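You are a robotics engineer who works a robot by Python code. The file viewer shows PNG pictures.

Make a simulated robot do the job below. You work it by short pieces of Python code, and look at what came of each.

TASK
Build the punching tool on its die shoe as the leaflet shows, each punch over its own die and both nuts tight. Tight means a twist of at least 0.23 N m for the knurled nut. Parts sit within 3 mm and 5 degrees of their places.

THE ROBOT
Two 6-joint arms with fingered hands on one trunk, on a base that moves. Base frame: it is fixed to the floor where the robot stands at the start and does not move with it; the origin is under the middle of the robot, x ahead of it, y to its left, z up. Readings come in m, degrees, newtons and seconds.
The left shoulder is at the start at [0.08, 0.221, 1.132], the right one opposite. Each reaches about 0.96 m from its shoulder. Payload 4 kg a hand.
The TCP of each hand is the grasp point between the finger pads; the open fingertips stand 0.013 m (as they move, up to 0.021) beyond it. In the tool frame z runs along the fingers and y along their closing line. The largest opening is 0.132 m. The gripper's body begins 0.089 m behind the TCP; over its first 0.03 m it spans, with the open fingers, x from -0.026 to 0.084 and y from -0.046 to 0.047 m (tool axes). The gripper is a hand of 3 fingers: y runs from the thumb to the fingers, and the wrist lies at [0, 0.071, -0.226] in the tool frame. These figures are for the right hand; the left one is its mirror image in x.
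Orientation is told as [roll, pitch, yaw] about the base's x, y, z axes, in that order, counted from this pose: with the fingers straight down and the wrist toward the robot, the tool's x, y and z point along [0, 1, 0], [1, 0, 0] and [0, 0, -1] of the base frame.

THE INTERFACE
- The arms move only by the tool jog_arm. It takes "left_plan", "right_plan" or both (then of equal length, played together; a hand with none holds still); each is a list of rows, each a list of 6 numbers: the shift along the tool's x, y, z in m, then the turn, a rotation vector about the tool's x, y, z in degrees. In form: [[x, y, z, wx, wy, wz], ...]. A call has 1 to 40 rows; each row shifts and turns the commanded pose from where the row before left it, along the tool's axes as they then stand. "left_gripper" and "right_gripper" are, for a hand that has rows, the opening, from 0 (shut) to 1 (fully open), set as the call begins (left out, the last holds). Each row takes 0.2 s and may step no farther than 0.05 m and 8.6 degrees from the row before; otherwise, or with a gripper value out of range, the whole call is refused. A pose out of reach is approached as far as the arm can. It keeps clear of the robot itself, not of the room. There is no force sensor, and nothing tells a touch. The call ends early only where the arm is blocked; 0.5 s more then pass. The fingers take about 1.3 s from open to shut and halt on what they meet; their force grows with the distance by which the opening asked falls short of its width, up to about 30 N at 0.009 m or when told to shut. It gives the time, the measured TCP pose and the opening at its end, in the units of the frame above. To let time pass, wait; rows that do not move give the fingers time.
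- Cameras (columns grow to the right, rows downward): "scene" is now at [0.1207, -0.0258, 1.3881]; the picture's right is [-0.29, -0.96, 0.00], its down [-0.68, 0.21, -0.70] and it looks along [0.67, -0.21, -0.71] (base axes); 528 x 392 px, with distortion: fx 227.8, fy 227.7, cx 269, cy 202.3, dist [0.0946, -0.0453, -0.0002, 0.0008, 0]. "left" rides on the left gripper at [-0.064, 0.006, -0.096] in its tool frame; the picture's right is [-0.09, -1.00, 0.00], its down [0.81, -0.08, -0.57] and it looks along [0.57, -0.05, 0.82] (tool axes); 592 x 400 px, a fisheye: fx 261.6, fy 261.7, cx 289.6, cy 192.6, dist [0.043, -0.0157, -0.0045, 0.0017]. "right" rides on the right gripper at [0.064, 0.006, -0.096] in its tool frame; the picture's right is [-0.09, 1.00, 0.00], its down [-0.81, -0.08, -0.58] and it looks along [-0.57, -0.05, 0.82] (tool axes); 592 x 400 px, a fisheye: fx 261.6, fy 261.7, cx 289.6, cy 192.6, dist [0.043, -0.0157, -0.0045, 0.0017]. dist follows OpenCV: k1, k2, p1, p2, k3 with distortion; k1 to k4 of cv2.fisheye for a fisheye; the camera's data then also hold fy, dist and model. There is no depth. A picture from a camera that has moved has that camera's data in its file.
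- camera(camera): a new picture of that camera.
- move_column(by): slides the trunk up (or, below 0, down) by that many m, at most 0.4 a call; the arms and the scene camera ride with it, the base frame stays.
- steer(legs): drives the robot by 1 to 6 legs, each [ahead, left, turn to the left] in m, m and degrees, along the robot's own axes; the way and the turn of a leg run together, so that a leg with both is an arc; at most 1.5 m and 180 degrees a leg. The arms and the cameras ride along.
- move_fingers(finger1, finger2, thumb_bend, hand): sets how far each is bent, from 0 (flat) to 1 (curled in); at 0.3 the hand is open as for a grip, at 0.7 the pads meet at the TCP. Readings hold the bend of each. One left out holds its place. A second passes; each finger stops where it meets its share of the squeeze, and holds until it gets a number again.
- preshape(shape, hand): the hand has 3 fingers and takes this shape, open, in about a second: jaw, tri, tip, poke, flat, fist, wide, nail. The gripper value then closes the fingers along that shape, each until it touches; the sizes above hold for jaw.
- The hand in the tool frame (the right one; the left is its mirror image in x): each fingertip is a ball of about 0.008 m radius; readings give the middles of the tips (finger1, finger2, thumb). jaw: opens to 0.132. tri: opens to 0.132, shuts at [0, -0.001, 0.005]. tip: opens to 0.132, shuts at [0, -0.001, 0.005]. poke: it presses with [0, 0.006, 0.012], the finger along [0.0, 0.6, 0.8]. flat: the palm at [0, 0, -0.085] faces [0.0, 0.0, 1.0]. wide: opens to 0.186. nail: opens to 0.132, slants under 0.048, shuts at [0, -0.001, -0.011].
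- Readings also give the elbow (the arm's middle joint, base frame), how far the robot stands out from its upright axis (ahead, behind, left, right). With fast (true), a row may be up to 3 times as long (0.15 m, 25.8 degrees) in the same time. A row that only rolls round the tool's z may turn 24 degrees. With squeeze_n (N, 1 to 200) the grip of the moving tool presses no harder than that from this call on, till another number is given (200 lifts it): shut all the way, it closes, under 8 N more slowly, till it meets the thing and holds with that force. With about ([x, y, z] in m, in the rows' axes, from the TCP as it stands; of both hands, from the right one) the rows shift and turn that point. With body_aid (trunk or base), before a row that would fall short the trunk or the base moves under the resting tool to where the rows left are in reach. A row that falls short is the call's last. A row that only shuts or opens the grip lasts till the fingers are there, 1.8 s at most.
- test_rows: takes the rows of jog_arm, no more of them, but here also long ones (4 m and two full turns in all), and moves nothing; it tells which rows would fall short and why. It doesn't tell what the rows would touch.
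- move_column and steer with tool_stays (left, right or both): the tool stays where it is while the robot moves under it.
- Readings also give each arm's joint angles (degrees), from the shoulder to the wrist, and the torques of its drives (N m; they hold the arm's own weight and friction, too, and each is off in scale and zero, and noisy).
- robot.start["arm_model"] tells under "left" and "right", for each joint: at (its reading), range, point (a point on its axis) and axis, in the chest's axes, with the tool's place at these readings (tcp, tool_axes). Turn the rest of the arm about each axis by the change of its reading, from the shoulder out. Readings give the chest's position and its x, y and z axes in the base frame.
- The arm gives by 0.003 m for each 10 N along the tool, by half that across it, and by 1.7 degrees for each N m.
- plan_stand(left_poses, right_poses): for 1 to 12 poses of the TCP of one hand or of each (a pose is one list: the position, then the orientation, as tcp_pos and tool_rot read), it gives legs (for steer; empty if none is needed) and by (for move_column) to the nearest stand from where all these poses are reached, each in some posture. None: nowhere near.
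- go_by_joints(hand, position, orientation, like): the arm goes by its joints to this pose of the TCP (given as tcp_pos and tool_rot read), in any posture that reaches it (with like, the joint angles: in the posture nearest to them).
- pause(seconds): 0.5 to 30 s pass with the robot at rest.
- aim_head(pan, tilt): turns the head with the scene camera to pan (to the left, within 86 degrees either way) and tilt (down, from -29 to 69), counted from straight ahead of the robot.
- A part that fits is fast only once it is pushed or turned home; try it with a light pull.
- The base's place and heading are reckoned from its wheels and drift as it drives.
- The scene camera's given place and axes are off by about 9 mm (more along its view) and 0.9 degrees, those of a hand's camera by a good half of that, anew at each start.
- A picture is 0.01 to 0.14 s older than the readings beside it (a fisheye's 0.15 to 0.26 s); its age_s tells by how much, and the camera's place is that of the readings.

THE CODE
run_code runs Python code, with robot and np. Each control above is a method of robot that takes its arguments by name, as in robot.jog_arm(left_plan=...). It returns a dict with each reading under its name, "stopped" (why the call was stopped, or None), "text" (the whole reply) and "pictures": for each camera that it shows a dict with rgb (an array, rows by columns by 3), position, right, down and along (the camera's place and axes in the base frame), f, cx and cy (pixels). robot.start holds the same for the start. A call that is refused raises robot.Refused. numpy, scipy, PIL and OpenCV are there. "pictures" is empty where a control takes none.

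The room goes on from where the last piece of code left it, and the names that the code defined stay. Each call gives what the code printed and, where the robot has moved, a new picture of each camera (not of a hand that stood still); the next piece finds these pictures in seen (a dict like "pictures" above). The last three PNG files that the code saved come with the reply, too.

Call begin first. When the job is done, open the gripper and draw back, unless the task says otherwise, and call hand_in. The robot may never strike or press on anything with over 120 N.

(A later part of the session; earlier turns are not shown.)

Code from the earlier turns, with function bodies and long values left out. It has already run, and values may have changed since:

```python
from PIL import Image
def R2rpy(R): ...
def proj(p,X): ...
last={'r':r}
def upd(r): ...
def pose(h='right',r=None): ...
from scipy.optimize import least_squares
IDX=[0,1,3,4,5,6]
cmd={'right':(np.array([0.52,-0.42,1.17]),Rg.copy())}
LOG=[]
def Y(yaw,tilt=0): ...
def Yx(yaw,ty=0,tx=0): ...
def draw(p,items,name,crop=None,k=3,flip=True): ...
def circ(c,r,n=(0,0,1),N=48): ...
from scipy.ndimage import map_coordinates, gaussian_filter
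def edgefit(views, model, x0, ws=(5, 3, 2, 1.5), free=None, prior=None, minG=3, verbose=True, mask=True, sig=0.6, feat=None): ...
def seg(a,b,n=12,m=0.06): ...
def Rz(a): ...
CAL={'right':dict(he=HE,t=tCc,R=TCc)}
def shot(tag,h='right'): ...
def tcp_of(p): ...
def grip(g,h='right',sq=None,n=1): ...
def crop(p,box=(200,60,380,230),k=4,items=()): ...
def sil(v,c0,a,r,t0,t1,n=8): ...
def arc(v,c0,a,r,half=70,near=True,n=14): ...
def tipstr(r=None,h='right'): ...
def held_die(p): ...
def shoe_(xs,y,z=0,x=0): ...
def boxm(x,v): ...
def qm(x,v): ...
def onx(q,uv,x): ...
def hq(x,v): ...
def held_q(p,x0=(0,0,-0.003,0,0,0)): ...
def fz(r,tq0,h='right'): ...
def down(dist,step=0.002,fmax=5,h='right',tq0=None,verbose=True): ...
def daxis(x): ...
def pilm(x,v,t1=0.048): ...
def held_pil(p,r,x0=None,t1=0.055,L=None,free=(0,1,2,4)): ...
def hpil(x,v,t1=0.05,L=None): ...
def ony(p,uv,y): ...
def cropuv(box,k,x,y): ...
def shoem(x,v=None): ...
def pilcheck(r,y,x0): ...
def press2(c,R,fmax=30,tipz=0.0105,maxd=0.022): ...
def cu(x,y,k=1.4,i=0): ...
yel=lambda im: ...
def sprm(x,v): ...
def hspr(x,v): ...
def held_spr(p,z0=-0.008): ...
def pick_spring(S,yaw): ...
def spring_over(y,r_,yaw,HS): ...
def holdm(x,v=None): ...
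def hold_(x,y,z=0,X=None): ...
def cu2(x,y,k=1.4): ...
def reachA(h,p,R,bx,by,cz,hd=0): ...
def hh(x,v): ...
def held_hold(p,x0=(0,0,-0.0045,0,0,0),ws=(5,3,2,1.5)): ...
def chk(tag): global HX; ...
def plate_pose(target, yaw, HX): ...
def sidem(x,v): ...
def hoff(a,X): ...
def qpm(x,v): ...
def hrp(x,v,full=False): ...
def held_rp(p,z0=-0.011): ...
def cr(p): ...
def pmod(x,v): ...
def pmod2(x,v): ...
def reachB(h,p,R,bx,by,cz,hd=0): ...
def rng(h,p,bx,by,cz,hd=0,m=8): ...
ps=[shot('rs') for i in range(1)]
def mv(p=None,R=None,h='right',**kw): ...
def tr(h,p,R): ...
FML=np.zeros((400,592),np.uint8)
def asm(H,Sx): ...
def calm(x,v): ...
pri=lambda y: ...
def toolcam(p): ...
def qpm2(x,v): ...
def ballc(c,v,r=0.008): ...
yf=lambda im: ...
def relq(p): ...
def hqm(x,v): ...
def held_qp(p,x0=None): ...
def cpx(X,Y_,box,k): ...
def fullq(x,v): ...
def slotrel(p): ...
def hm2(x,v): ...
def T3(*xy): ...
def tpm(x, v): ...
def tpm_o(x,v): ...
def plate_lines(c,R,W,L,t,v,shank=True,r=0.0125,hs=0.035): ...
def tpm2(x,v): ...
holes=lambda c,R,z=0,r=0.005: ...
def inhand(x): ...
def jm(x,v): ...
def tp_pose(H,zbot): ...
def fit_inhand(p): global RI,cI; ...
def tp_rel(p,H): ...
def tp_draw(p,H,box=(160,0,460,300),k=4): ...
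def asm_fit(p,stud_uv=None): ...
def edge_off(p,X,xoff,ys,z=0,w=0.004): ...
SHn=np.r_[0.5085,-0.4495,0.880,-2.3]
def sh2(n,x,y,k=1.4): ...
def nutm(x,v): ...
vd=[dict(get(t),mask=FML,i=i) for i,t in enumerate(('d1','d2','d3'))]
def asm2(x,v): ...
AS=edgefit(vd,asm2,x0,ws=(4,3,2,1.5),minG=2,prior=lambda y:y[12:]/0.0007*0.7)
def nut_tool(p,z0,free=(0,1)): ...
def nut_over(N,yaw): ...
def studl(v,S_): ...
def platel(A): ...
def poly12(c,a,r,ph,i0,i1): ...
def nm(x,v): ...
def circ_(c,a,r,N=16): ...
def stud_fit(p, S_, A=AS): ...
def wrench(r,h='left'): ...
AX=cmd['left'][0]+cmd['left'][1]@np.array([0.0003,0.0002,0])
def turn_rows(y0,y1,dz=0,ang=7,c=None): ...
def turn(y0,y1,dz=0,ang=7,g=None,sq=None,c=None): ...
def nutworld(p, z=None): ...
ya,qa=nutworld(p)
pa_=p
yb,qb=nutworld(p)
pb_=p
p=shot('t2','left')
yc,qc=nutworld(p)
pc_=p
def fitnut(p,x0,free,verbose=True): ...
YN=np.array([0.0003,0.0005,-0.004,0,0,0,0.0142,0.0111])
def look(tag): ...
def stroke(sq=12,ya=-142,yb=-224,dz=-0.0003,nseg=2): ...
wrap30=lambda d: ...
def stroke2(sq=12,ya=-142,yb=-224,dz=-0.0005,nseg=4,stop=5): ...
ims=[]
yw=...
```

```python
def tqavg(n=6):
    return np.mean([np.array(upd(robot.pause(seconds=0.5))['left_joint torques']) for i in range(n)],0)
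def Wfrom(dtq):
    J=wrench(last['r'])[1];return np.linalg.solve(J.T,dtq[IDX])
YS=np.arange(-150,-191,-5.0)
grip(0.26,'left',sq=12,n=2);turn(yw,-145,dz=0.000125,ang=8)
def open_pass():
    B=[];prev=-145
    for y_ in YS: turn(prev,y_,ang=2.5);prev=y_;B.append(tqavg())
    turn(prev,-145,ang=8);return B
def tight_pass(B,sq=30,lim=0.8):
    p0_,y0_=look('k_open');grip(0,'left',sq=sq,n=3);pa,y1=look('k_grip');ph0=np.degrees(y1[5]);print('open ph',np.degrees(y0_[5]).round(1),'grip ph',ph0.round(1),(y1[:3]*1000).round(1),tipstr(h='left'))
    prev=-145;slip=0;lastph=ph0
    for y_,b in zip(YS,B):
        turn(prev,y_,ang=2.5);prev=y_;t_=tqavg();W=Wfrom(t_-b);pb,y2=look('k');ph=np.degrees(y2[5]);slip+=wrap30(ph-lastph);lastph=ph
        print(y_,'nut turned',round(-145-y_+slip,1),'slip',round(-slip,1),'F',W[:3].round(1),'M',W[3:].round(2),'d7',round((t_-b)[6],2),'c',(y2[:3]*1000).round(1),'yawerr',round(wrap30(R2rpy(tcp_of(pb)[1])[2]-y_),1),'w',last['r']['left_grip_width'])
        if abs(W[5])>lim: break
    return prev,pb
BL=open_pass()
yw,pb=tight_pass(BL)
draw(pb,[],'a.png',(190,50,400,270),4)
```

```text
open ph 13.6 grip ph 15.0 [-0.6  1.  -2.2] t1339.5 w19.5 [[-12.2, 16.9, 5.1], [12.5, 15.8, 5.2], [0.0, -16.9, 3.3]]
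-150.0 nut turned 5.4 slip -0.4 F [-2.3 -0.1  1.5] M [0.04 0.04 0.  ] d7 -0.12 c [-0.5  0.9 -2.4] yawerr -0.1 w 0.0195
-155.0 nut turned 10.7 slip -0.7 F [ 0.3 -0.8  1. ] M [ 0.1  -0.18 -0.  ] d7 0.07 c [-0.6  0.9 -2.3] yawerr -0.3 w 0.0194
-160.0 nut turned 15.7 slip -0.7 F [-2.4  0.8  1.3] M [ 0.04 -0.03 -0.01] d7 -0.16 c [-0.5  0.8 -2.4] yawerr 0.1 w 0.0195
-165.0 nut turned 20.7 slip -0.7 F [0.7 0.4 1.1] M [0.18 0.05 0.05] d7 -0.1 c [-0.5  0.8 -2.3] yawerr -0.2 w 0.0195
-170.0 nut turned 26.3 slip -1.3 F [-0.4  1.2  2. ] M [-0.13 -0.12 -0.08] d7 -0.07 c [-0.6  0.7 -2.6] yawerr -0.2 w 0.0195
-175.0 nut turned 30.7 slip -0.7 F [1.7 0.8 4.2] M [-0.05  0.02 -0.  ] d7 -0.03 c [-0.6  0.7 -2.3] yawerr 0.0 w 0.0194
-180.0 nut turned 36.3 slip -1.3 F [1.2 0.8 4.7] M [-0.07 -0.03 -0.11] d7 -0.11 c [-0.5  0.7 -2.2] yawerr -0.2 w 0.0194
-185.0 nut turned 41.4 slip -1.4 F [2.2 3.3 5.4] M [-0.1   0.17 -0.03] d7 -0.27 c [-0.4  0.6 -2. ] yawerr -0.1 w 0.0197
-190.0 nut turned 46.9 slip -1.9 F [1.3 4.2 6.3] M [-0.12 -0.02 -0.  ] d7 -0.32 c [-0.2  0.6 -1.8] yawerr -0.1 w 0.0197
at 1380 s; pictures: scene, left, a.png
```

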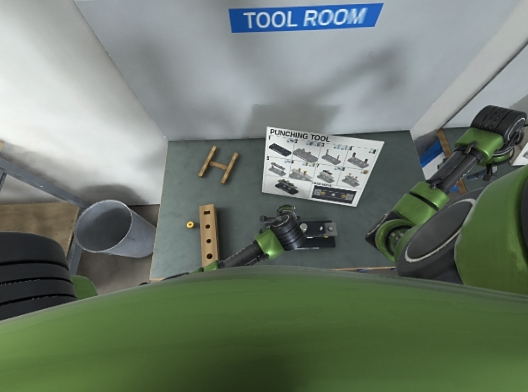

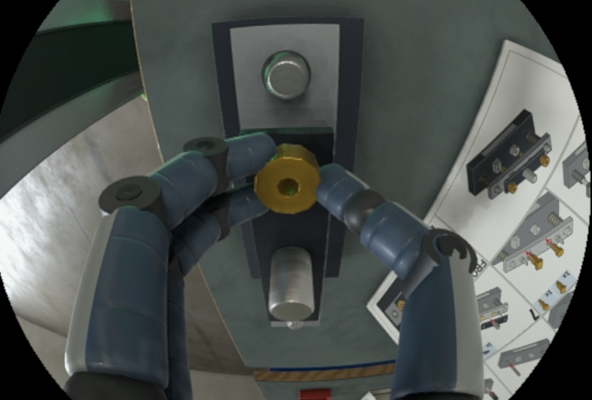

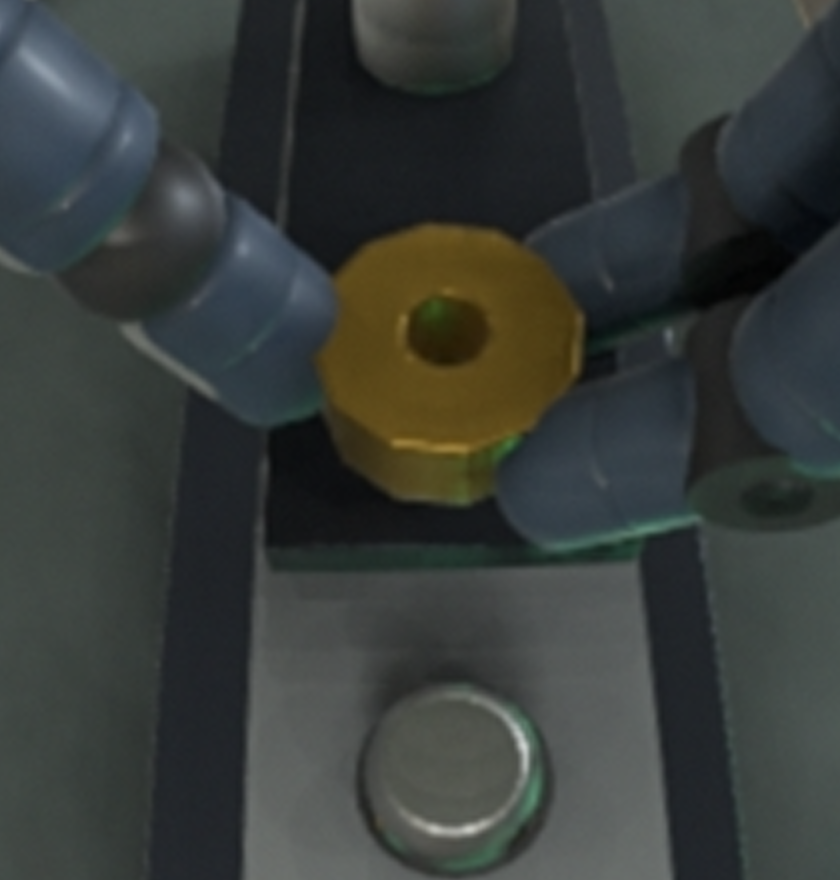

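```python
grip(0.26,'left',sq=30,n=2);turn(yw,-142,dz=-0.001,ang=8)
ims=[]
for i in range(6):
    pb,slip,yw=stroke2(sq=30);ims.append(crop(pb,(220,100,370,250),3))
    if slip: break
Image.fromarray(np.hstack(ims[-4:])).save('a.png')
```

```text
open c [-1.5  0.5 -2.9] z@x0 -0.6 ph 2.7 | held ph [3.9 4.6 4.  4.6 6.2] c_end [-0.9  1.6 -3.1] tq7 [0.08, -0.01, -0.25, -0.23] w 0.0185 yaw -224.0
open c [-1.8 -0.1 -3.1] z@x0 -0.3 ph -3.9 | held ph [-2.6  7.1] c_end [-1.5  0.4 -3.9] tq7 [-0.09] w 0.0197 yaw -162.5
at 1402 s; pictures: scene, left, a.png
```

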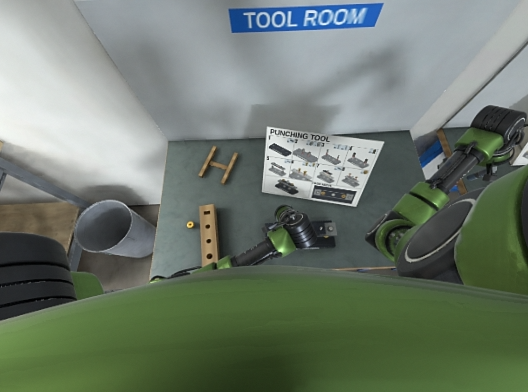

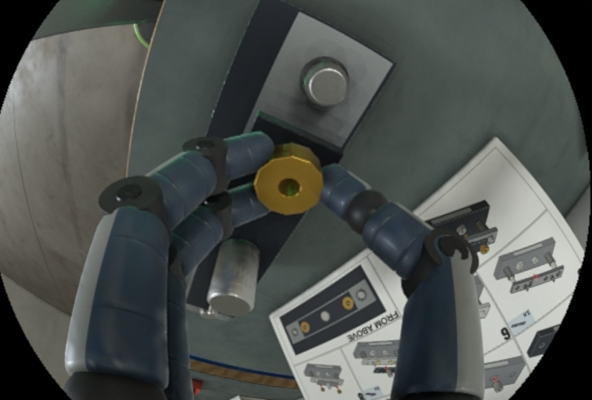

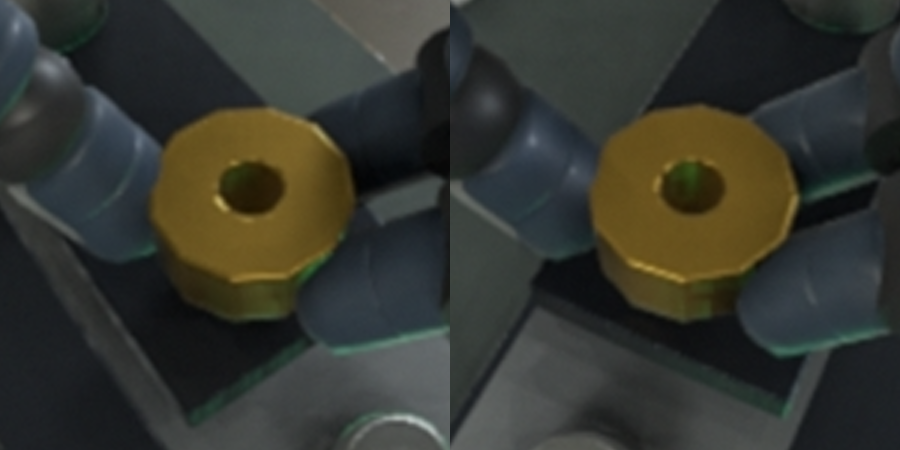

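```python
def nutphase(p,c0=None):
    q=toolcam(p);im=p['rgb'].astype(float);f=gaussian_filter(im[...,0]-im[...,2],0.5)
    c=np.array([0,0.0005,-0.0025]) if c0 is None else np.array(c0[:3]);th=np.radians(np.arange(-84,85,1.5));rr=np.linspace(0.0105,0.0175,71)
    for it in range(3):
        P_=c+rr[None,:,None]*np.c_[np.cos(th),np.sin(th),0*th][:,None,:];uv=proj(q,P_.reshape(-1,3));I=map_coordinates(f,[uv[:,1],uv[:,0]],order=1).reshape(len(th),-1)
        G=I[:,:-8]-I[:,8:];j=np.clip(G.argmax(1),1,G.shape[1]-2);ar=np.arange(len(th))
        Wt=np.clip(G-0.5*G.max(1)[:,None],0,None);r_=(Wt*rr[4:-4]).sum(1)/Wt.sum(1)
        A=np.c_[np.ones_like(th),np.cos(th),np.sin(th),np.cos(2*th),np.cos(12*th),np.sin(12*th)]
        k=least_squares(lambda k:(A@k-r_*1000),np.r_[14,0,0,0,0,0],loss='cauchy',f_scale=0.1).x
        k2=np.linalg.lstsq(A[:,1:3],r_-0.0139,rcond=None)[0];c=c+[k2[0],k2[1],0]
    return np.degrees(np.arctan2(k[5],k[4]))/12,np.hypot(k[4],k[5])
ii=[i for i,p in enumerate(LOG) if 'nut' in p]
print([(LOG[i]['tag'],round(R2rpy(LOG[i]['cmd'][1])[2]),round(float(np.degrees(LOG[i]['nut'][5])),1),round(float(nutphase(LOG[i])[0]),1),round(float(nutphase(LOG[i])[1]),2)) for i in ii[-29:]])
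```

```text
[('s_open', -142, 5.3, 5.4, 0.18), ('s_grip', -142, 5.8, 5.3, 0.15), ('s_turn', -162, 5.3, 5.9, 0.16), ('s_turn', 177, 7.0, 6.1, 0.14), ('s_turn', 156, 6.8, 5.6, 0.17), ('s_turn', 136, 8.0, 6.2, 0.13), ('s_open', -142, -2.3, -1.5, 0.17), ('s_grip', -142, -1.1, -1.5, 0.13), ('s_turn', -162, -13.2, -4.9, 0.16), ('k_open', -145, 13.6, 12.9, 0.16), ('k_grip', -145, 15.0, 13.4, 0.17), ('k', -150, -14.6, 13.9, 0.15), ('k', -155, -14.3, 13.6, 0.16), ('k', -160, -14.3, 14.3, 0.16), ('k', -165, -14.4, 14.2, 0.17), ('k', -170, -13.8, 14.3, 0.17), ('k', -175, -14.3, 14.3, 0.16), ('k', -180, -13.8, 14.7, 0.17), ('k', 175, -13.7, 14.5, 0.16), ('k', 170, -13.1, 14.7, 0.16), ('s_open', -142, 2.7, 3.7, 0.17), ('s_grip', -142, 3.9, 3.4, 0.17), ('s_turn', -162, 4.6, 4.0, 0.16), ('s_turn', 177, 4.0, 3.8, 0.17), ('s_turn', 156, 4.6, 4.1, 0.17), ('s_turn', 136, 6.2, 3.0, 0.15), ('s_open', -142, -3.9, -3.9, 0.16), ('s_grip', -142, -2.6, -2.1, 0.16), ('s_turn', -162, 7.1, -1.1, 0.16)]
at 1402 s; pictures: none, as the robot has not moved
```

```python
def look(tag):
    p=shot(tag,'left');y,q=fitnut(p,YN,[0,1,2,5],False);y[5]=np.radians(nutphase(p)[0]);p['nut']=y;return p,y
YN[2]=-0.0025
grip(0.26,'left',sq=30,n=2);turn(yw,-142,dz=0.000125,ang=8)
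ims=[]
for i in range(6):
    pb,slip,yw=stroke2(sq=30,stop=6);ims.append(crop(pb,(220,100,370,250),3))
    if slip: break
Image.fromarray(np.hstack(ims[-4:])).save('a.png')
```

```text
open c [-1.5  0.3 -2.9] z@x0 -0.6 ph -10.3 | held ph [-11.5 -13.6 -13.8 -14.4 -14.5] c_end [-1.5  1.1 -3.3] tq7 [0.0, -0.11, -0.21, -0.38] w 0.0184 yaw -224.0
open c [-0.7 -0.  -2.2] z@x0 -1.1 ph 8.7 | held ph [8.6 7.2 7.1 7.  5.8] c_end [-0.7  0.6 -2.9] tq7 [0.15, 0.09, -0.2, -0.24] w 0.0199 yaw -224.0
open c [-1.2 -0.3 -2.2] z@x0 -0.3 ph 0.0 | held ph [ 0.5  0.8  0.3  0.9 -0.1] c_end [-1.   0.2 -2.9] tq7 [0.15, -0.06, -0.21, -0.28] w 0.0185 yaw -224.0
open c [-1.2 -0.7 -1.7] z@x0 0.2 ph -6.1 | held ph [-3.5 -3.6 -2.6 -3.4 -2.2] c_end [-0.9  0.2 -2.5] tq7 [0.1, 0.12, -0.27, -0.23] w 0.0206 yaw -224.0
open c [-1.5 -0.6 -1.4] z@x0 1.0 ph -6.3 | held ph [-3.1 -2.8 -2.4 -2.8 -1.9] c_end [-1.4  0.7 -2.2] tq7 [0.03, 0.08, -0.26, -0.19] w 0.0206 yaw -224.0
open c [-1.4 -0.2 -1.4] z@x0 0.8 ph -7.4 | held ph [-3.4 -3.3 -2.7 -4.  -2.4] c_end [-0.9  0.4 -1.2] tq7 [0.07, 0.11, -0.32, -0.22] w 0.0216 yaw -224.0
at 1490 s; pictures: scene, left, a.png
```

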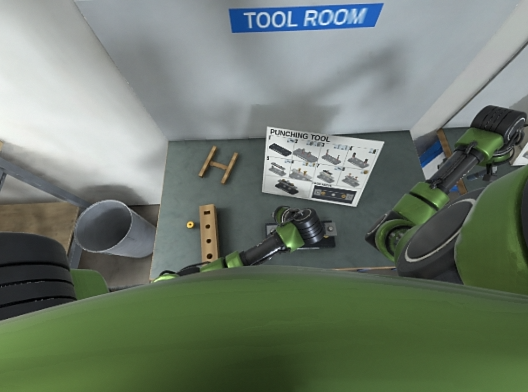

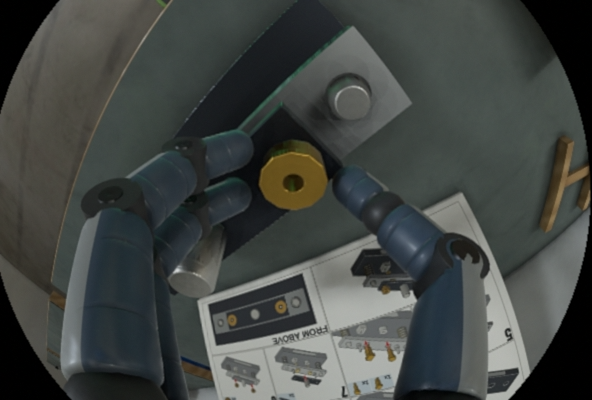

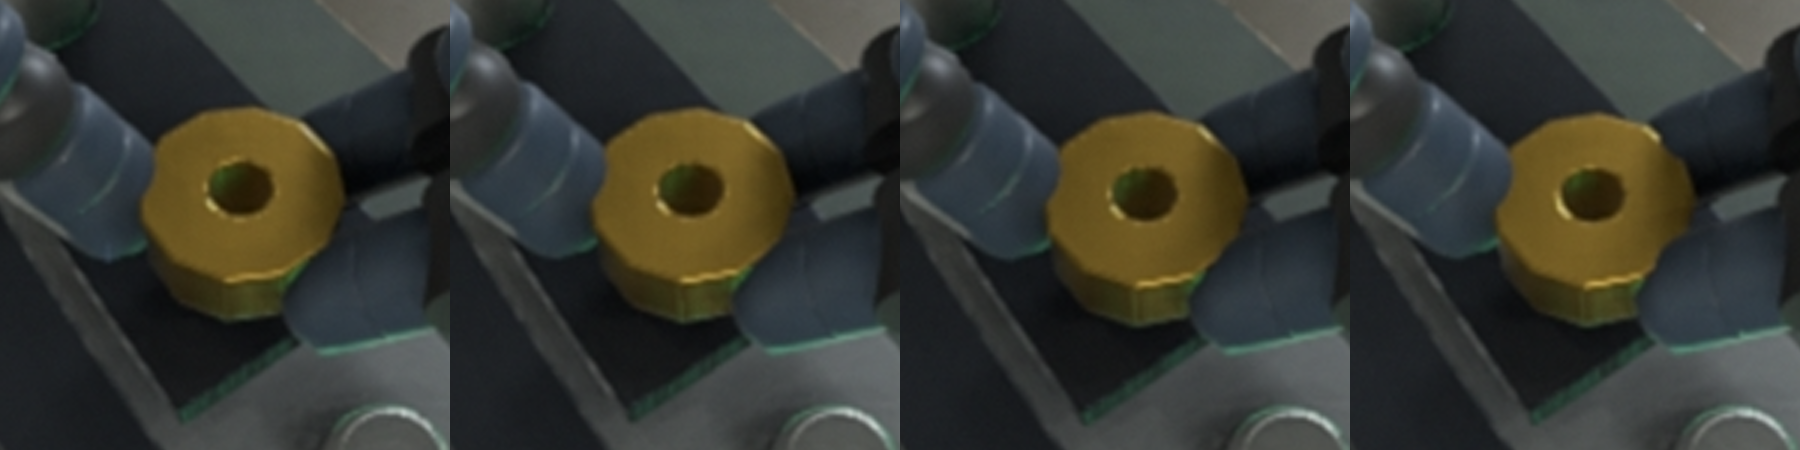

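```python
p,y=look('cen');d=cmd['left'][1]@np.array([-0.0006,y[1]-0.0004,0]);print(y[:3],d);AX=AX+d
turn(-142,-142.1,dz=-0.0015);turn(-142.1,-142)
ims=[]
for i in range(6):
    pb,slip,yw=stroke2(sq=30,stop=6);ims.append(crop(pb,(220,100,370,250),3))
    if slip: break
Image.fromarray(np.hstack(ims[-4:])).save('a.png');print(cmd['left'][0],pose('left')[0])
```

```text
[-0.0016 -0.001  -0.0009] [0.0007 0.0013 0.    ]
open c [-1.1 -0.1 -2.5] z@x0 -0.7 ph -9.8 | held ph [-7.1 -6.3 -4.9 -4.7 -5.3] c_end [-0.4  0.3 -2.9] tq7 [-0.02, 0.09, -0.13, -0.32] w 0.0198 yaw -224.0
open c [-0.4 -0.4 -2.5] z@x0 -2.0 ph -13.8 | held ph [-13.6   5.5] c_end [-2.   0.4 -3.1] tq7 [-0.18] w 0.0194 yaw -162.5
[ 0.5104 -0.3772  0.9839] [ 0.5111 -0.3782  0.984 ]
at 1510 s; pictures: scene, left, a.png
```

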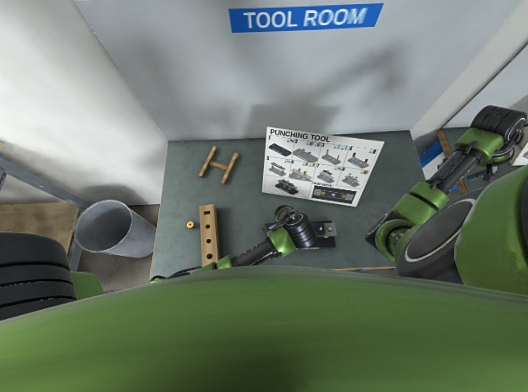

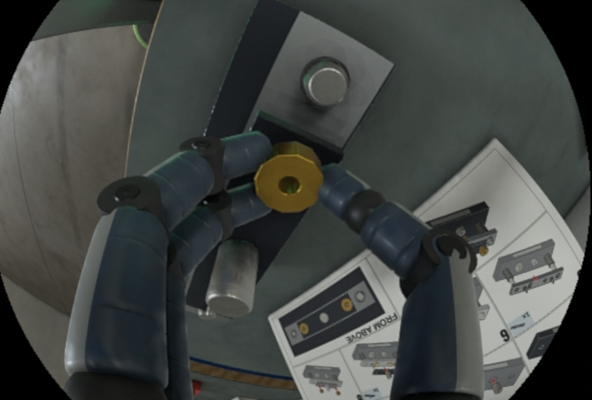

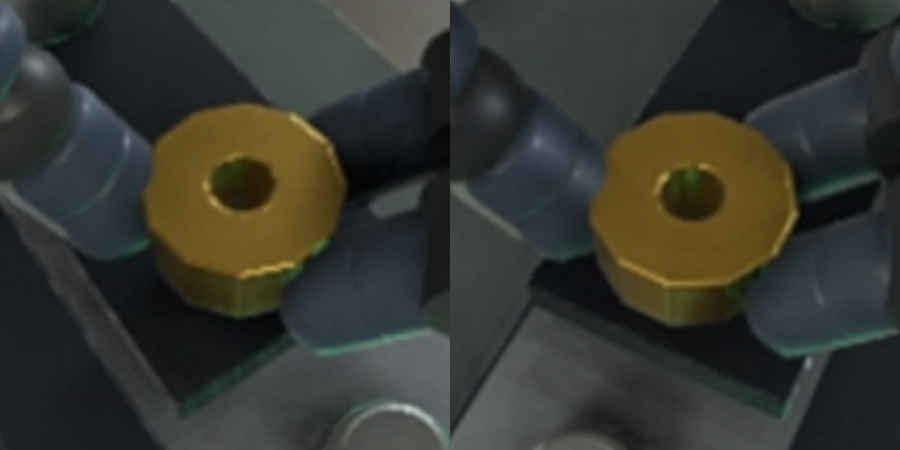

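```python
t_held=tqavg(8);grip(0.26,'left',sq=30,n=2);t_open=tqavg(8);print('held-open',Wfrom(t_held-t_open).round(2))
p,y=look('rel');print('after release ph',np.degrees(y[5]),y[:3])
turn(yw,-145,dz=0.000125,ang=8)
BL=open_pass()
yw,pb=tight_pass(BL)
draw(pb,[],'a.png',(190,50,400,270),4)
```

```text
held-open [-1.72  1.81  1.91  0.21 -0.04  0.02]
after release ph 6.19329032159771 [-0.0011  0.0007 -0.0025]
open ph -6.0 grip ph -4.8 [-1.7  0.7 -3.5] t1560.6 w18.5 [[-12.7, 17.4, 5.2], [11.3, 15.1, 5.3], [-0.3, -17.1, 3.4]]
-150.0 nut turned 5.0 slip -0.0 F [-2.8  1.3  1.8] M [-0.13 -0.24 -0.17] d7 -0.21 c [-1.4  0.6 -3.5] yawerr -0.1 w 0.019
-155.0 nut turned 9.7 slip 0.3 F [1.1 1.  7.9] M [-0.02  0.03 -0.16] d7 -0.15 c [-1.6  0.7 -3.3] yawerr -0.1 w 0.0188
-160.0 nut turned 14.7 slip 0.3 F [0.5 1.5 7.9] M [-0.15  0.04 -0.2 ] d7 -0.17 c [-1.6  0.7 -3.2] yawerr -0.3 w 0.0188
-165.0 nut turned 19.7 slip 0.3 F [-2.2  1.8  8.3] M [-0.11 -0.14 -0.24] d7 -0.3 c [-1.5  0.4 -3.1] yawerr 0.1 w 0.0187
-170.0 nut turned 24.7 slip 0.3 F [0.1 1.6 8.1] M [-0.08 -0.1  -0.25] d7 -0.26 c [-1.7  0.5 -3.4] yawerr 0.2 w 0.0189
-175.0 nut turned 29.3 slip 0.7 F [1.2 0.7 4.2] M [ 0.1   0.02 -0.23] d7 -0.29 c [-1.9  0.5 -3.7] yawerr 0.3 w 0.0189
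-180.0 nut turned 34.6 slip 0.4 F [-0.4  4.   4.9] M [-0.18 -0.27 -0.28] d7 -0.46 c [-1.3  0.5 -3. ] yawerr 0.2 w 0.0189
-185.0 nut turned 38.1 slip 1.9 F [0.2 3.1 6.3] M [-0.11 -0.22 -0.25] d7 -0.42 c [-1.8  0.5 -3.2] yawerr 0.0 w 0.0189
-190.0 nut turned 39.4 slip 5.6 F [2.1 4.5 4.5] M [-0.07  0.13 -0.22] d7 -0.54 c [-2.4  0.1 -3.1] yawerr 0.0 w 0.0186
at 1601 s; pictures: scene, left, a.png
```

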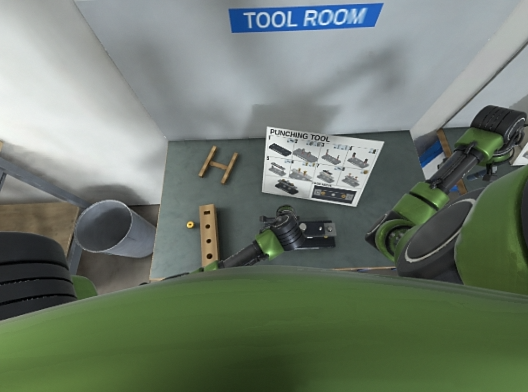

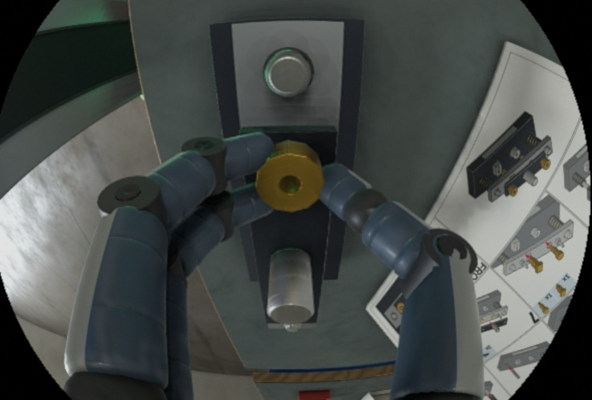

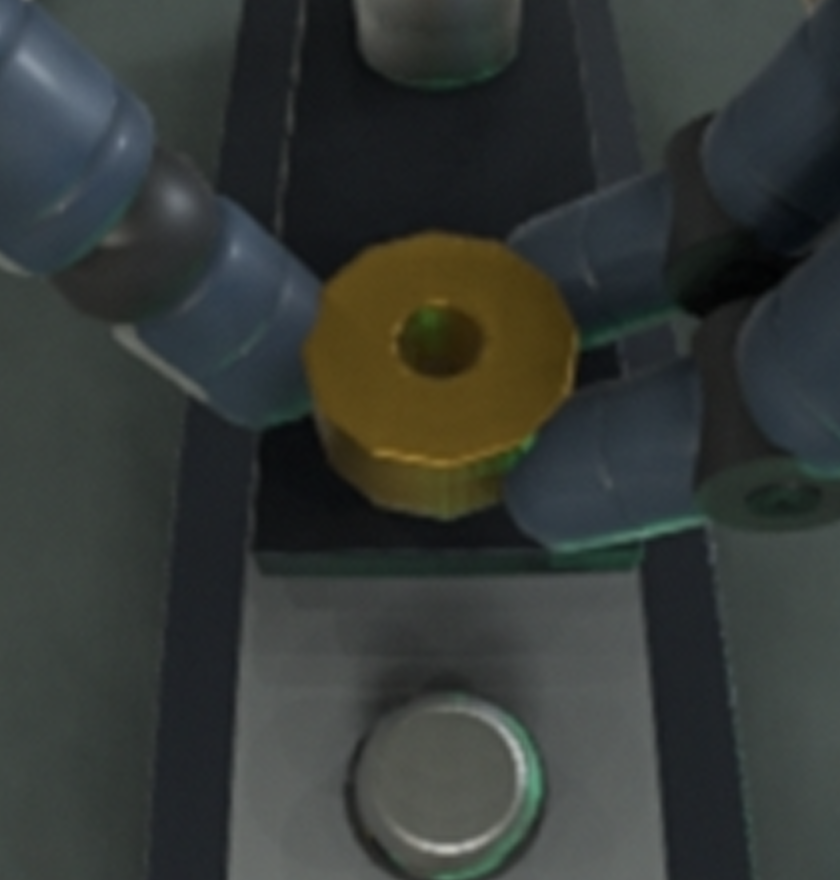

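```python
grip(0.26,'left',sq=200,n=2);turn(yw,-145,ang=8)
yw,pb=tight_pass(BL,sq=200,lim=0.55)
draw(pb,[],'a.png',(190,50,400,270),4)
```

```text
open ph 4.6 grip ph 4.3 [-2.9  0.5 -3.1] t1607.2 w19.4 [[-12.0, 16.9, 5.1], [11.9, 14.1, 4.2], [0.1, -18.0, 2.4]]
-150.0 nut turned -0.2 slip 5.2 F [-2.8  4.2  2.1] M [-0.18 -0.19 -0.1 ] d7 -0.36 c [-2.9  0.2 -2.2] yawerr -0.2 w 0.0192
-155.0 nut turned -0.0 slip 10.0 F [-2.1  5.3  3.8] M [-0.17 -0.01 -0.19] d7 -0.56 c [0.1 1.8 2. ] yawerr -0.2 w 0.0193
-160.0 nut turned 0.8 slip 14.2 F [-1.4  6.6  4.2] M [ 0.12  0.05 -0.21] d7 -0.85 c [0.3 2.4 1.8] yawerr 0.2 w 0.0192
-165.0 nut turned 1.8 slip 18.2 F [-1.4  5.2  5.2] M [ 0.34 -0.05 -0.17] d7 -0.82 c [ 0.  -1.7 -4.3] yawerr 0.3 w 0.0191
-170.0 nut turned 5.2 slip 19.8 F [-0.8  8.   4.9] M [-0.12 -0.08 -0.36] d7 -0.92 c [ 0.1 -2.1 -3.6] yawerr 0.3 w 0.0191
code175:7: RuntimeWarning: invalid value encountered in divide
  Wt=np.clip(G-0.5*G.max(1)[:,None],0,None);r_=(Wt*rr[4:-4]).sum(1)/Wt.sum(1)
Traceback (most recent call last):
  File "code179", line 2, in <module>
    yw,pb=tight_pass(BL,sq=200,lim=0.55)
          ~~~~~~~~~~^^^^^^^^^^^^^^^^^^^^
  File "code173", line 15, in tight_pass
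    turn(prev,y_,ang=2.5);prev=y_;t_=tqavg();W=Wfrom(t_-b);pb,y2=look('k');ph=np.degrees(y2[5]);slip+=wrap30(ph-lastph);lastph=ph
                                                                 ~~~~^^^^^
  File "code176", line 2, in look
    p=shot(tag,'left');y,q=fitnut(p,YN,[0,1,2,5],False);y[5]=np.radians(nutphase(p)[0]);p['nut']=y;return p,y
                                                                        ~~~~~~~~^^^
  File "code175", line 9, in nutphase
    k=least_squares(lambda k:(A@k-r_*1000),np.r_[14,0,0,0,0,0],loss='cauchy',f_scale=0.1).x
      ~~~~~~~~~~~~~^^^^^^^^^^^^^^^^^^^^^^^^^^^^^^^^^^^^^^^^^^^^^^^^^^^^^^^^^^^^^^^^^^^^^^
ValueError: Residuals are not finite in the initial point.
at 1634 s; pictures: scene, left
```

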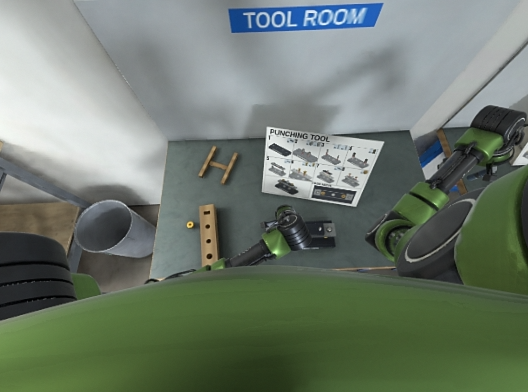

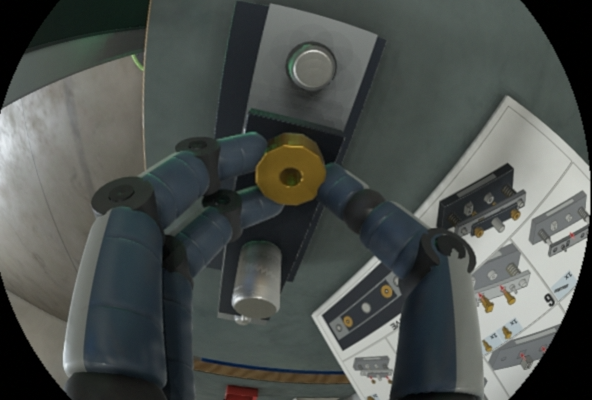

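```python
t_held=tqavg(8);print('held-base',Wfrom(t_held-BL[5]).round(2),tipstr(h='left'));ph_=shot('k_last','left')
grip(0.30,'left',sq=30,n=2);t_open=tqavg(8);print('held-open',Wfrom(t_held-t_open).round(2));po=shot('k_rel','left');print(R2rpy(cmd['left'][1]))
mv([0.509,-0.41,1.05],Y(-182.4),h='left',step=0.008,g=0.5,quiet=True) if False else None
mv(dp=[0,0,0.04],h='left',step=0.008,quiet=True)
mv([0.509,-0.41,1.05],Y(-182.4),h='left',step=0.02,g=1.0,quiet=True);pe=shot('e1','left')
it=[(l,(255,0,0)) for l in platel(AS)+asm(np.r_[AS[4:7],AS[3]],SHn)[:4]+asm(np.r_[AS[4:7],AS[3]],SHn)[5:]]
Image.fromarray(np.hstack([crop(ph_,(190,0,400,300),3),crop(po,(190,0,400,300),3,it),crop(pe,(190,0,400,300),3,it)])).save('a.png')
```

```text
held-base [-0.12  6.66  4.9   0.1   0.02 -0.34] t1638.1 w18.0 [[-12.2, 18.8, 4.4], [12.3, 9.9, 3.8], [-0.9, -16.9, 3.0]]
held-open [-0.9   7.11  5.95 -0.02 -0.07 -0.35]
[   0.    0. -175.]
at 1648 s; pictures: scene, left, a.png
```

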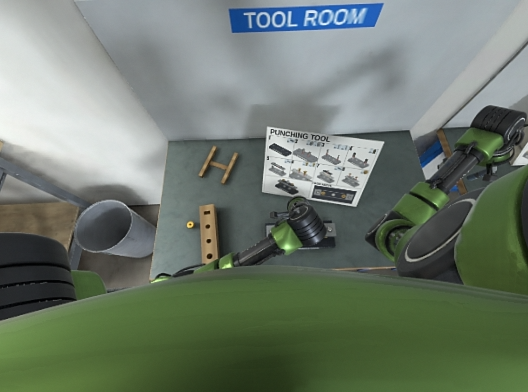

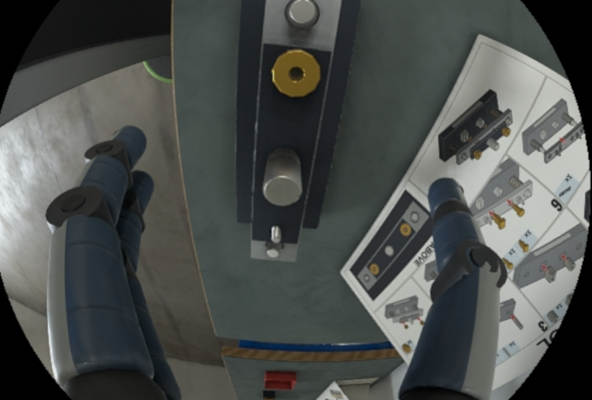

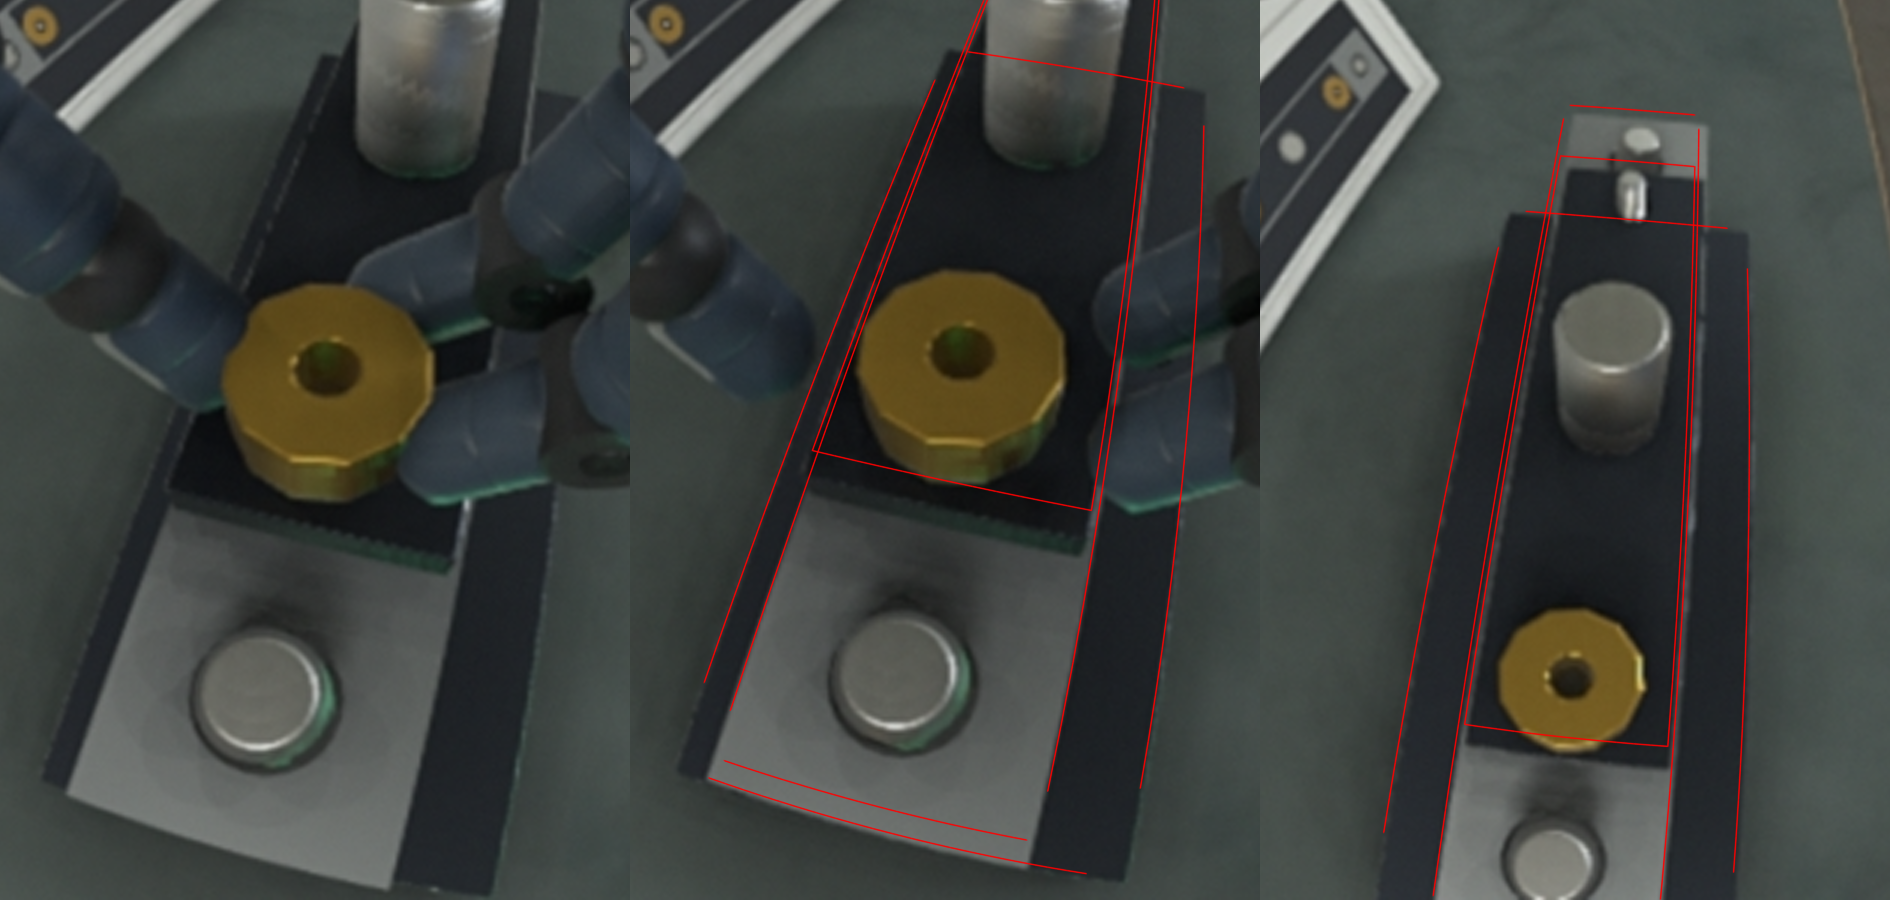

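```python
def survey():
    n=len(LOG)
    for p_,R_ in [([0.509,-0.41,1.05],Y(-182.4)),([0.509,-0.50,1.04],Yx(-182.4,10)),([0.509,-0.36,1.04],Yx(-200,0)),([0.52,-0.45,1.05],Yx(-165,0,0))]:
        mv(p_,R_,h='left',step=0.02,g=1.0,quiet=True);shot('sv','left')
    return [dict(v,mask=FML,i=i) for i,v in enumerate(LOG[n:])]
def allm(x,v):
    # 0:3 top plate, 3 yaw | 4:7 holder, 7 yaw | 8:10 shoe, 10 yaw | 11:13 thick pillar top, 13:15 thin pillar top, 15 pillar top z | per-view shifts
    d=x[16+3*v['i']:19+3*v['i']];c=x[:3]+d;R=Rz(x[3]);a=np.array([0,0,-1.])
    cam=R.T@(v['position']-c)
    ls=[l@R.T+c for l in [seg([-0.0217,s*0.0852,-0.008 if s*cam[1]>0.0852 else 0],[0.0217,s*0.0852,-0.008 if s*cam[1]>0.0852 else 0],8,0.1) for s in(1,-1)]]
    top=c+[0,0,0.0373];ls+=sil(v,top,a,0.0127,0.004,0.03,8)+[arc(v,top+a*0.0005,a,0.0127,80,near=False)]
    Hc=x[4:7]+d;Rh=Rz(x[7])
    ls+=[l@Rh.T+Hc for l in [seg([-0.025,s*0.1321,0],[0.025,s*0.1321,0],8,0.1) for s in(1,-1)]+[seg([t*0.025,s*0.095,0],[t*0.025,s*0.13,0],6,0.0) for s in(1,-1) for t in (1,-1)]]
    Sc=np.r_[x[8:10],0.880]+d;Rs=Rz(x[10])
    ls+=[l@Rs.T+Sc for l in [seg([t*0.0544,-0.13,0],[t*0.0544,0.13,0],24,0) for t in(1,-1)]+[seg([t*0.043,s*0.1398,0],[t*0.053,s*0.1398,0],3,0) for s in(1,-1) for t in(1,-1)]]
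    for o,r_ in((x[11:13],0.0088),(x[13:15],0.0066)): ls.append(circ(np.r_[o,x[15]]+d,r_,N=14))
    return ls
def fit_all(vs,x0,show_=True):
    x0=np.r_[x0[:16],np.zeros(3*len(vs))]
    x=edgefit(vs,allm,x0,ws=(7,5,3,2,1.5),minG=2,prior=lambda y:y[16:]/0.0007*0.7)
    Rs=Rz(x[10]);sc=np.r_[x[8:10],0.88];rel=lambda p_:((Rs.T@(np.r_[p_[:2],0.88]-sc))[:2]*1000).round(1)
    print('shoe',x[8:11].round(4),'| holder rel',rel(x[4:6]),'z',x[6].round(4),'dyaw',(x[7]-x[10]).round(2),'| top rel',rel(x[:2]),'z',x[2].round(4),'dyaw',(x[3]-x[10]).round(2),'| pillars',rel(x[11:13]),rel(x[13:15]),x[15].round(4))
    if show_: Image.fromarray(np.hstack([crop(v,(170,0,410,300),2,[(l,(255,0,0)) for l in allm(x,v)]) for v in vs])).save('a.png')
    return x
XA0=np.r_[AS[:4],AS[4:7],AS[3],0.5085,-0.4495,-2.3,0.5128,-0.3416,0.5042,-0.557,0.965]
print('before the nut:');XB=fit_all(vd,XA0,False)
vs=survey();x0=XB.copy();x0[[1,5,12,14]]+=0.0025;XA=fit_all(vs,x0)
```

```text
before the nut:
edgefit n 417 med|r| 0.2
shoe [ 0.5081 -0.4489 -2.2129] | holder rel [0.1 0.2] z 0.9514 dyaw 0.05 | top rel [-0.5 -1.4] z 0.9673 dyaw 0.03 | pillars [ -0.4 108.5] [  -1.6 -107.7] 0.9625
edgefit n 530 med|r| 0.21
shoe [ 0.5075 -0.449  -2.2775] | holder rel [-1.2  5.2] z 0.952 dyaw -0.64 | top rel [-1.8  3.5] z 0.9674 dyaw -0.75 | pillars [ -0.8 113.3] [  -3.7 -103.9] 0.9619
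at 1656 s; pictures: scene, left, a.png
```

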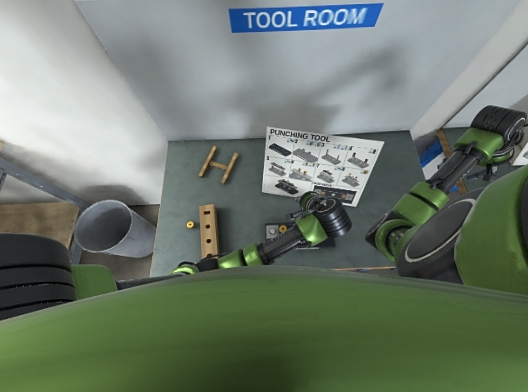

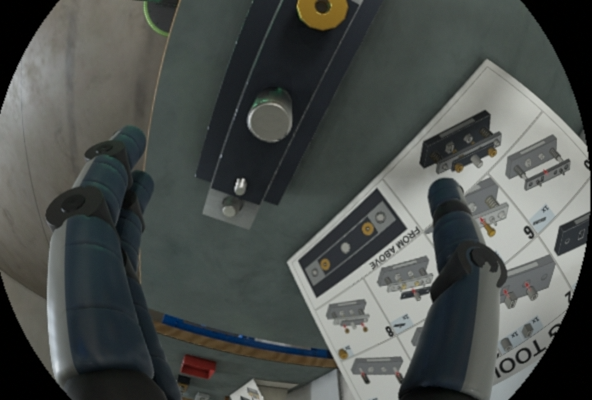

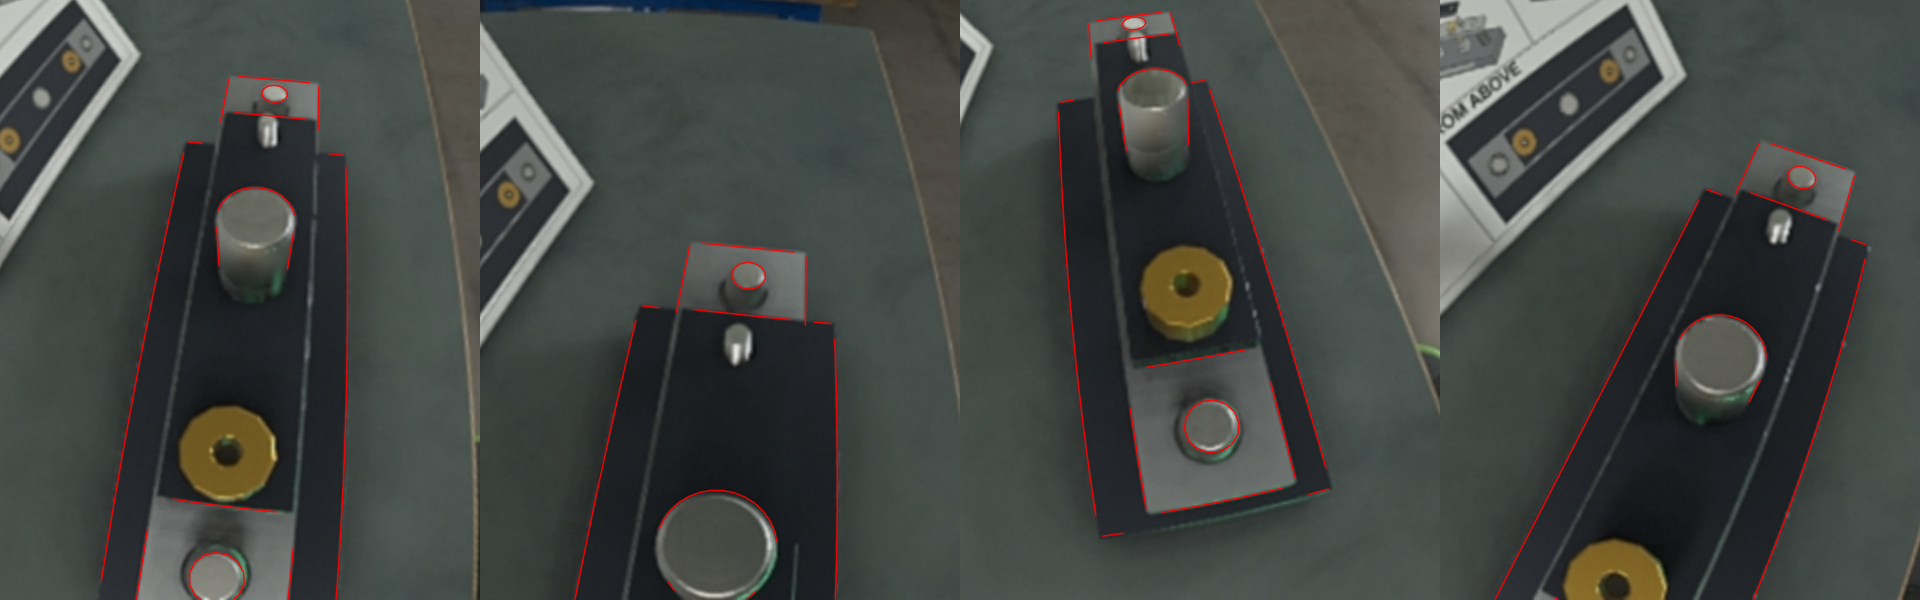

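```python
def recentre(X,extra=0.0,sq=20):
    Rs=Rz(X[10]);d=np.r_[X[8:10]-X[4:6],0];dyaw=X[10]-X[7];print('shift',(d*1000).round(1),'yaw',round(dyaw,2))
    R=Y(-182.3);c=np.array([0.0003,0.0012,0]);pg=np.r_[X[:2],0.992]-R@c
    mv(pg+[0,0,0.04],R,h='left',g=0.33,step=0.015,quiet=True);mv(pg,R,h='left',step=0.008,quiet=True)
    p=shot('rc0','left');pt,Rt=tcp_of(p);e=pt-cmd['left'][0];print('pose err',(e*1000).round(1))
    mv(dp=[-e[0]*0.7,-e[1]*0.7,0],h='left',quiet=True);t0=tqavg(3)
    grip(0,'left',sq=sq,n=3);print(tipstr(h='left'),Wfrom(tqavg(3)-t0).round(1));pa,Ra_=cmd['left']
    n=max(1,int(np.ceil(np.linalg.norm(d)/0.002)))
    for i in range(1,n+1):
        mv(pa+d*(1+extra)*i/n,Rz(dyaw*i/n)@Ra_,h='left',step=0.001,quiet=True);print('  ',i,Wfrom(tqavg(3)-t0).round(1))
    p1=shot('rc1','left')
    grip(0.33,'left',sq=sq,n=2);p2=shot('rc2','left');mv(dp=[0,0,0.04],h='left',step=0.008,quiet=True)
    return p,p1,p2
ps=recentre(XA)
Image.fromarray(np.hstack([crop(v,(190,0,400,300),3) for v in ps])).save('b.png')
vs=survey();XA=fit_all(vs,XB)
```

```text
shift [ 1.  -5.3  0. ] yaw 0.64
pose err [1.7 0.7 2. ]
t1663.2 w14.6 [[-11.6, 12.6, 4.0], [11.6, 15.4, 3.9], [0.0, -14.5, 3.3]] [ 10.5 -12.6 -12.1   0.3   0.1   0.1]
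SHORT [ 0.5015 -0.4446  1.0075] [ 0.5062 -0.4474  0.992 ] time: 1666.0
left_tcp_pos: [0.5015, -0.4446, 1.0075]
left_tool_rot: [0.5, 0.9, 177.5]
left_grip_width: 0.0
left_shape: jaw
left_bend: [0.73, 0.73, 0.71]
left_fingertips: [[-0.0117, 0.0016, 0.0031], [0.0123, 0.0016, 0.004], [-0.0001, 0.0049, 0.0005]]
left_joint angles: [-70.3, 2.9, 0.0, 96.9, -37.3, 
Traceback (most recent call last):
  File "code182", line 14, in <module>
    ps=recentre(XA)
  File "code182", line 10, in recentre
    mv(pa+d*(1+extra)*i/n,Rz(dyaw*i/n)@Ra_,h='left',step=0.001,quiet=True);print('  ',i,Wfrom(tqavg(3)-t0).round(1))
    ~~^^^^^^^^^^^^^^^^^^^^^^^^^^^^^^^^^^^^^^^^^^^^^^^^^^^^^^^^^^^^^^^^^^^^
  File "code127", line 5, in mv
    print('SHORT',pm,cmd[h][0],r['text'][:300]);cmd[h]=(pm,Rm);raise Exception('short')
                                                               ^^^^^^^^^^^^^^^^^^^^^^^^
Exception: short
at 1666 s; pictures: scene, right, left
```

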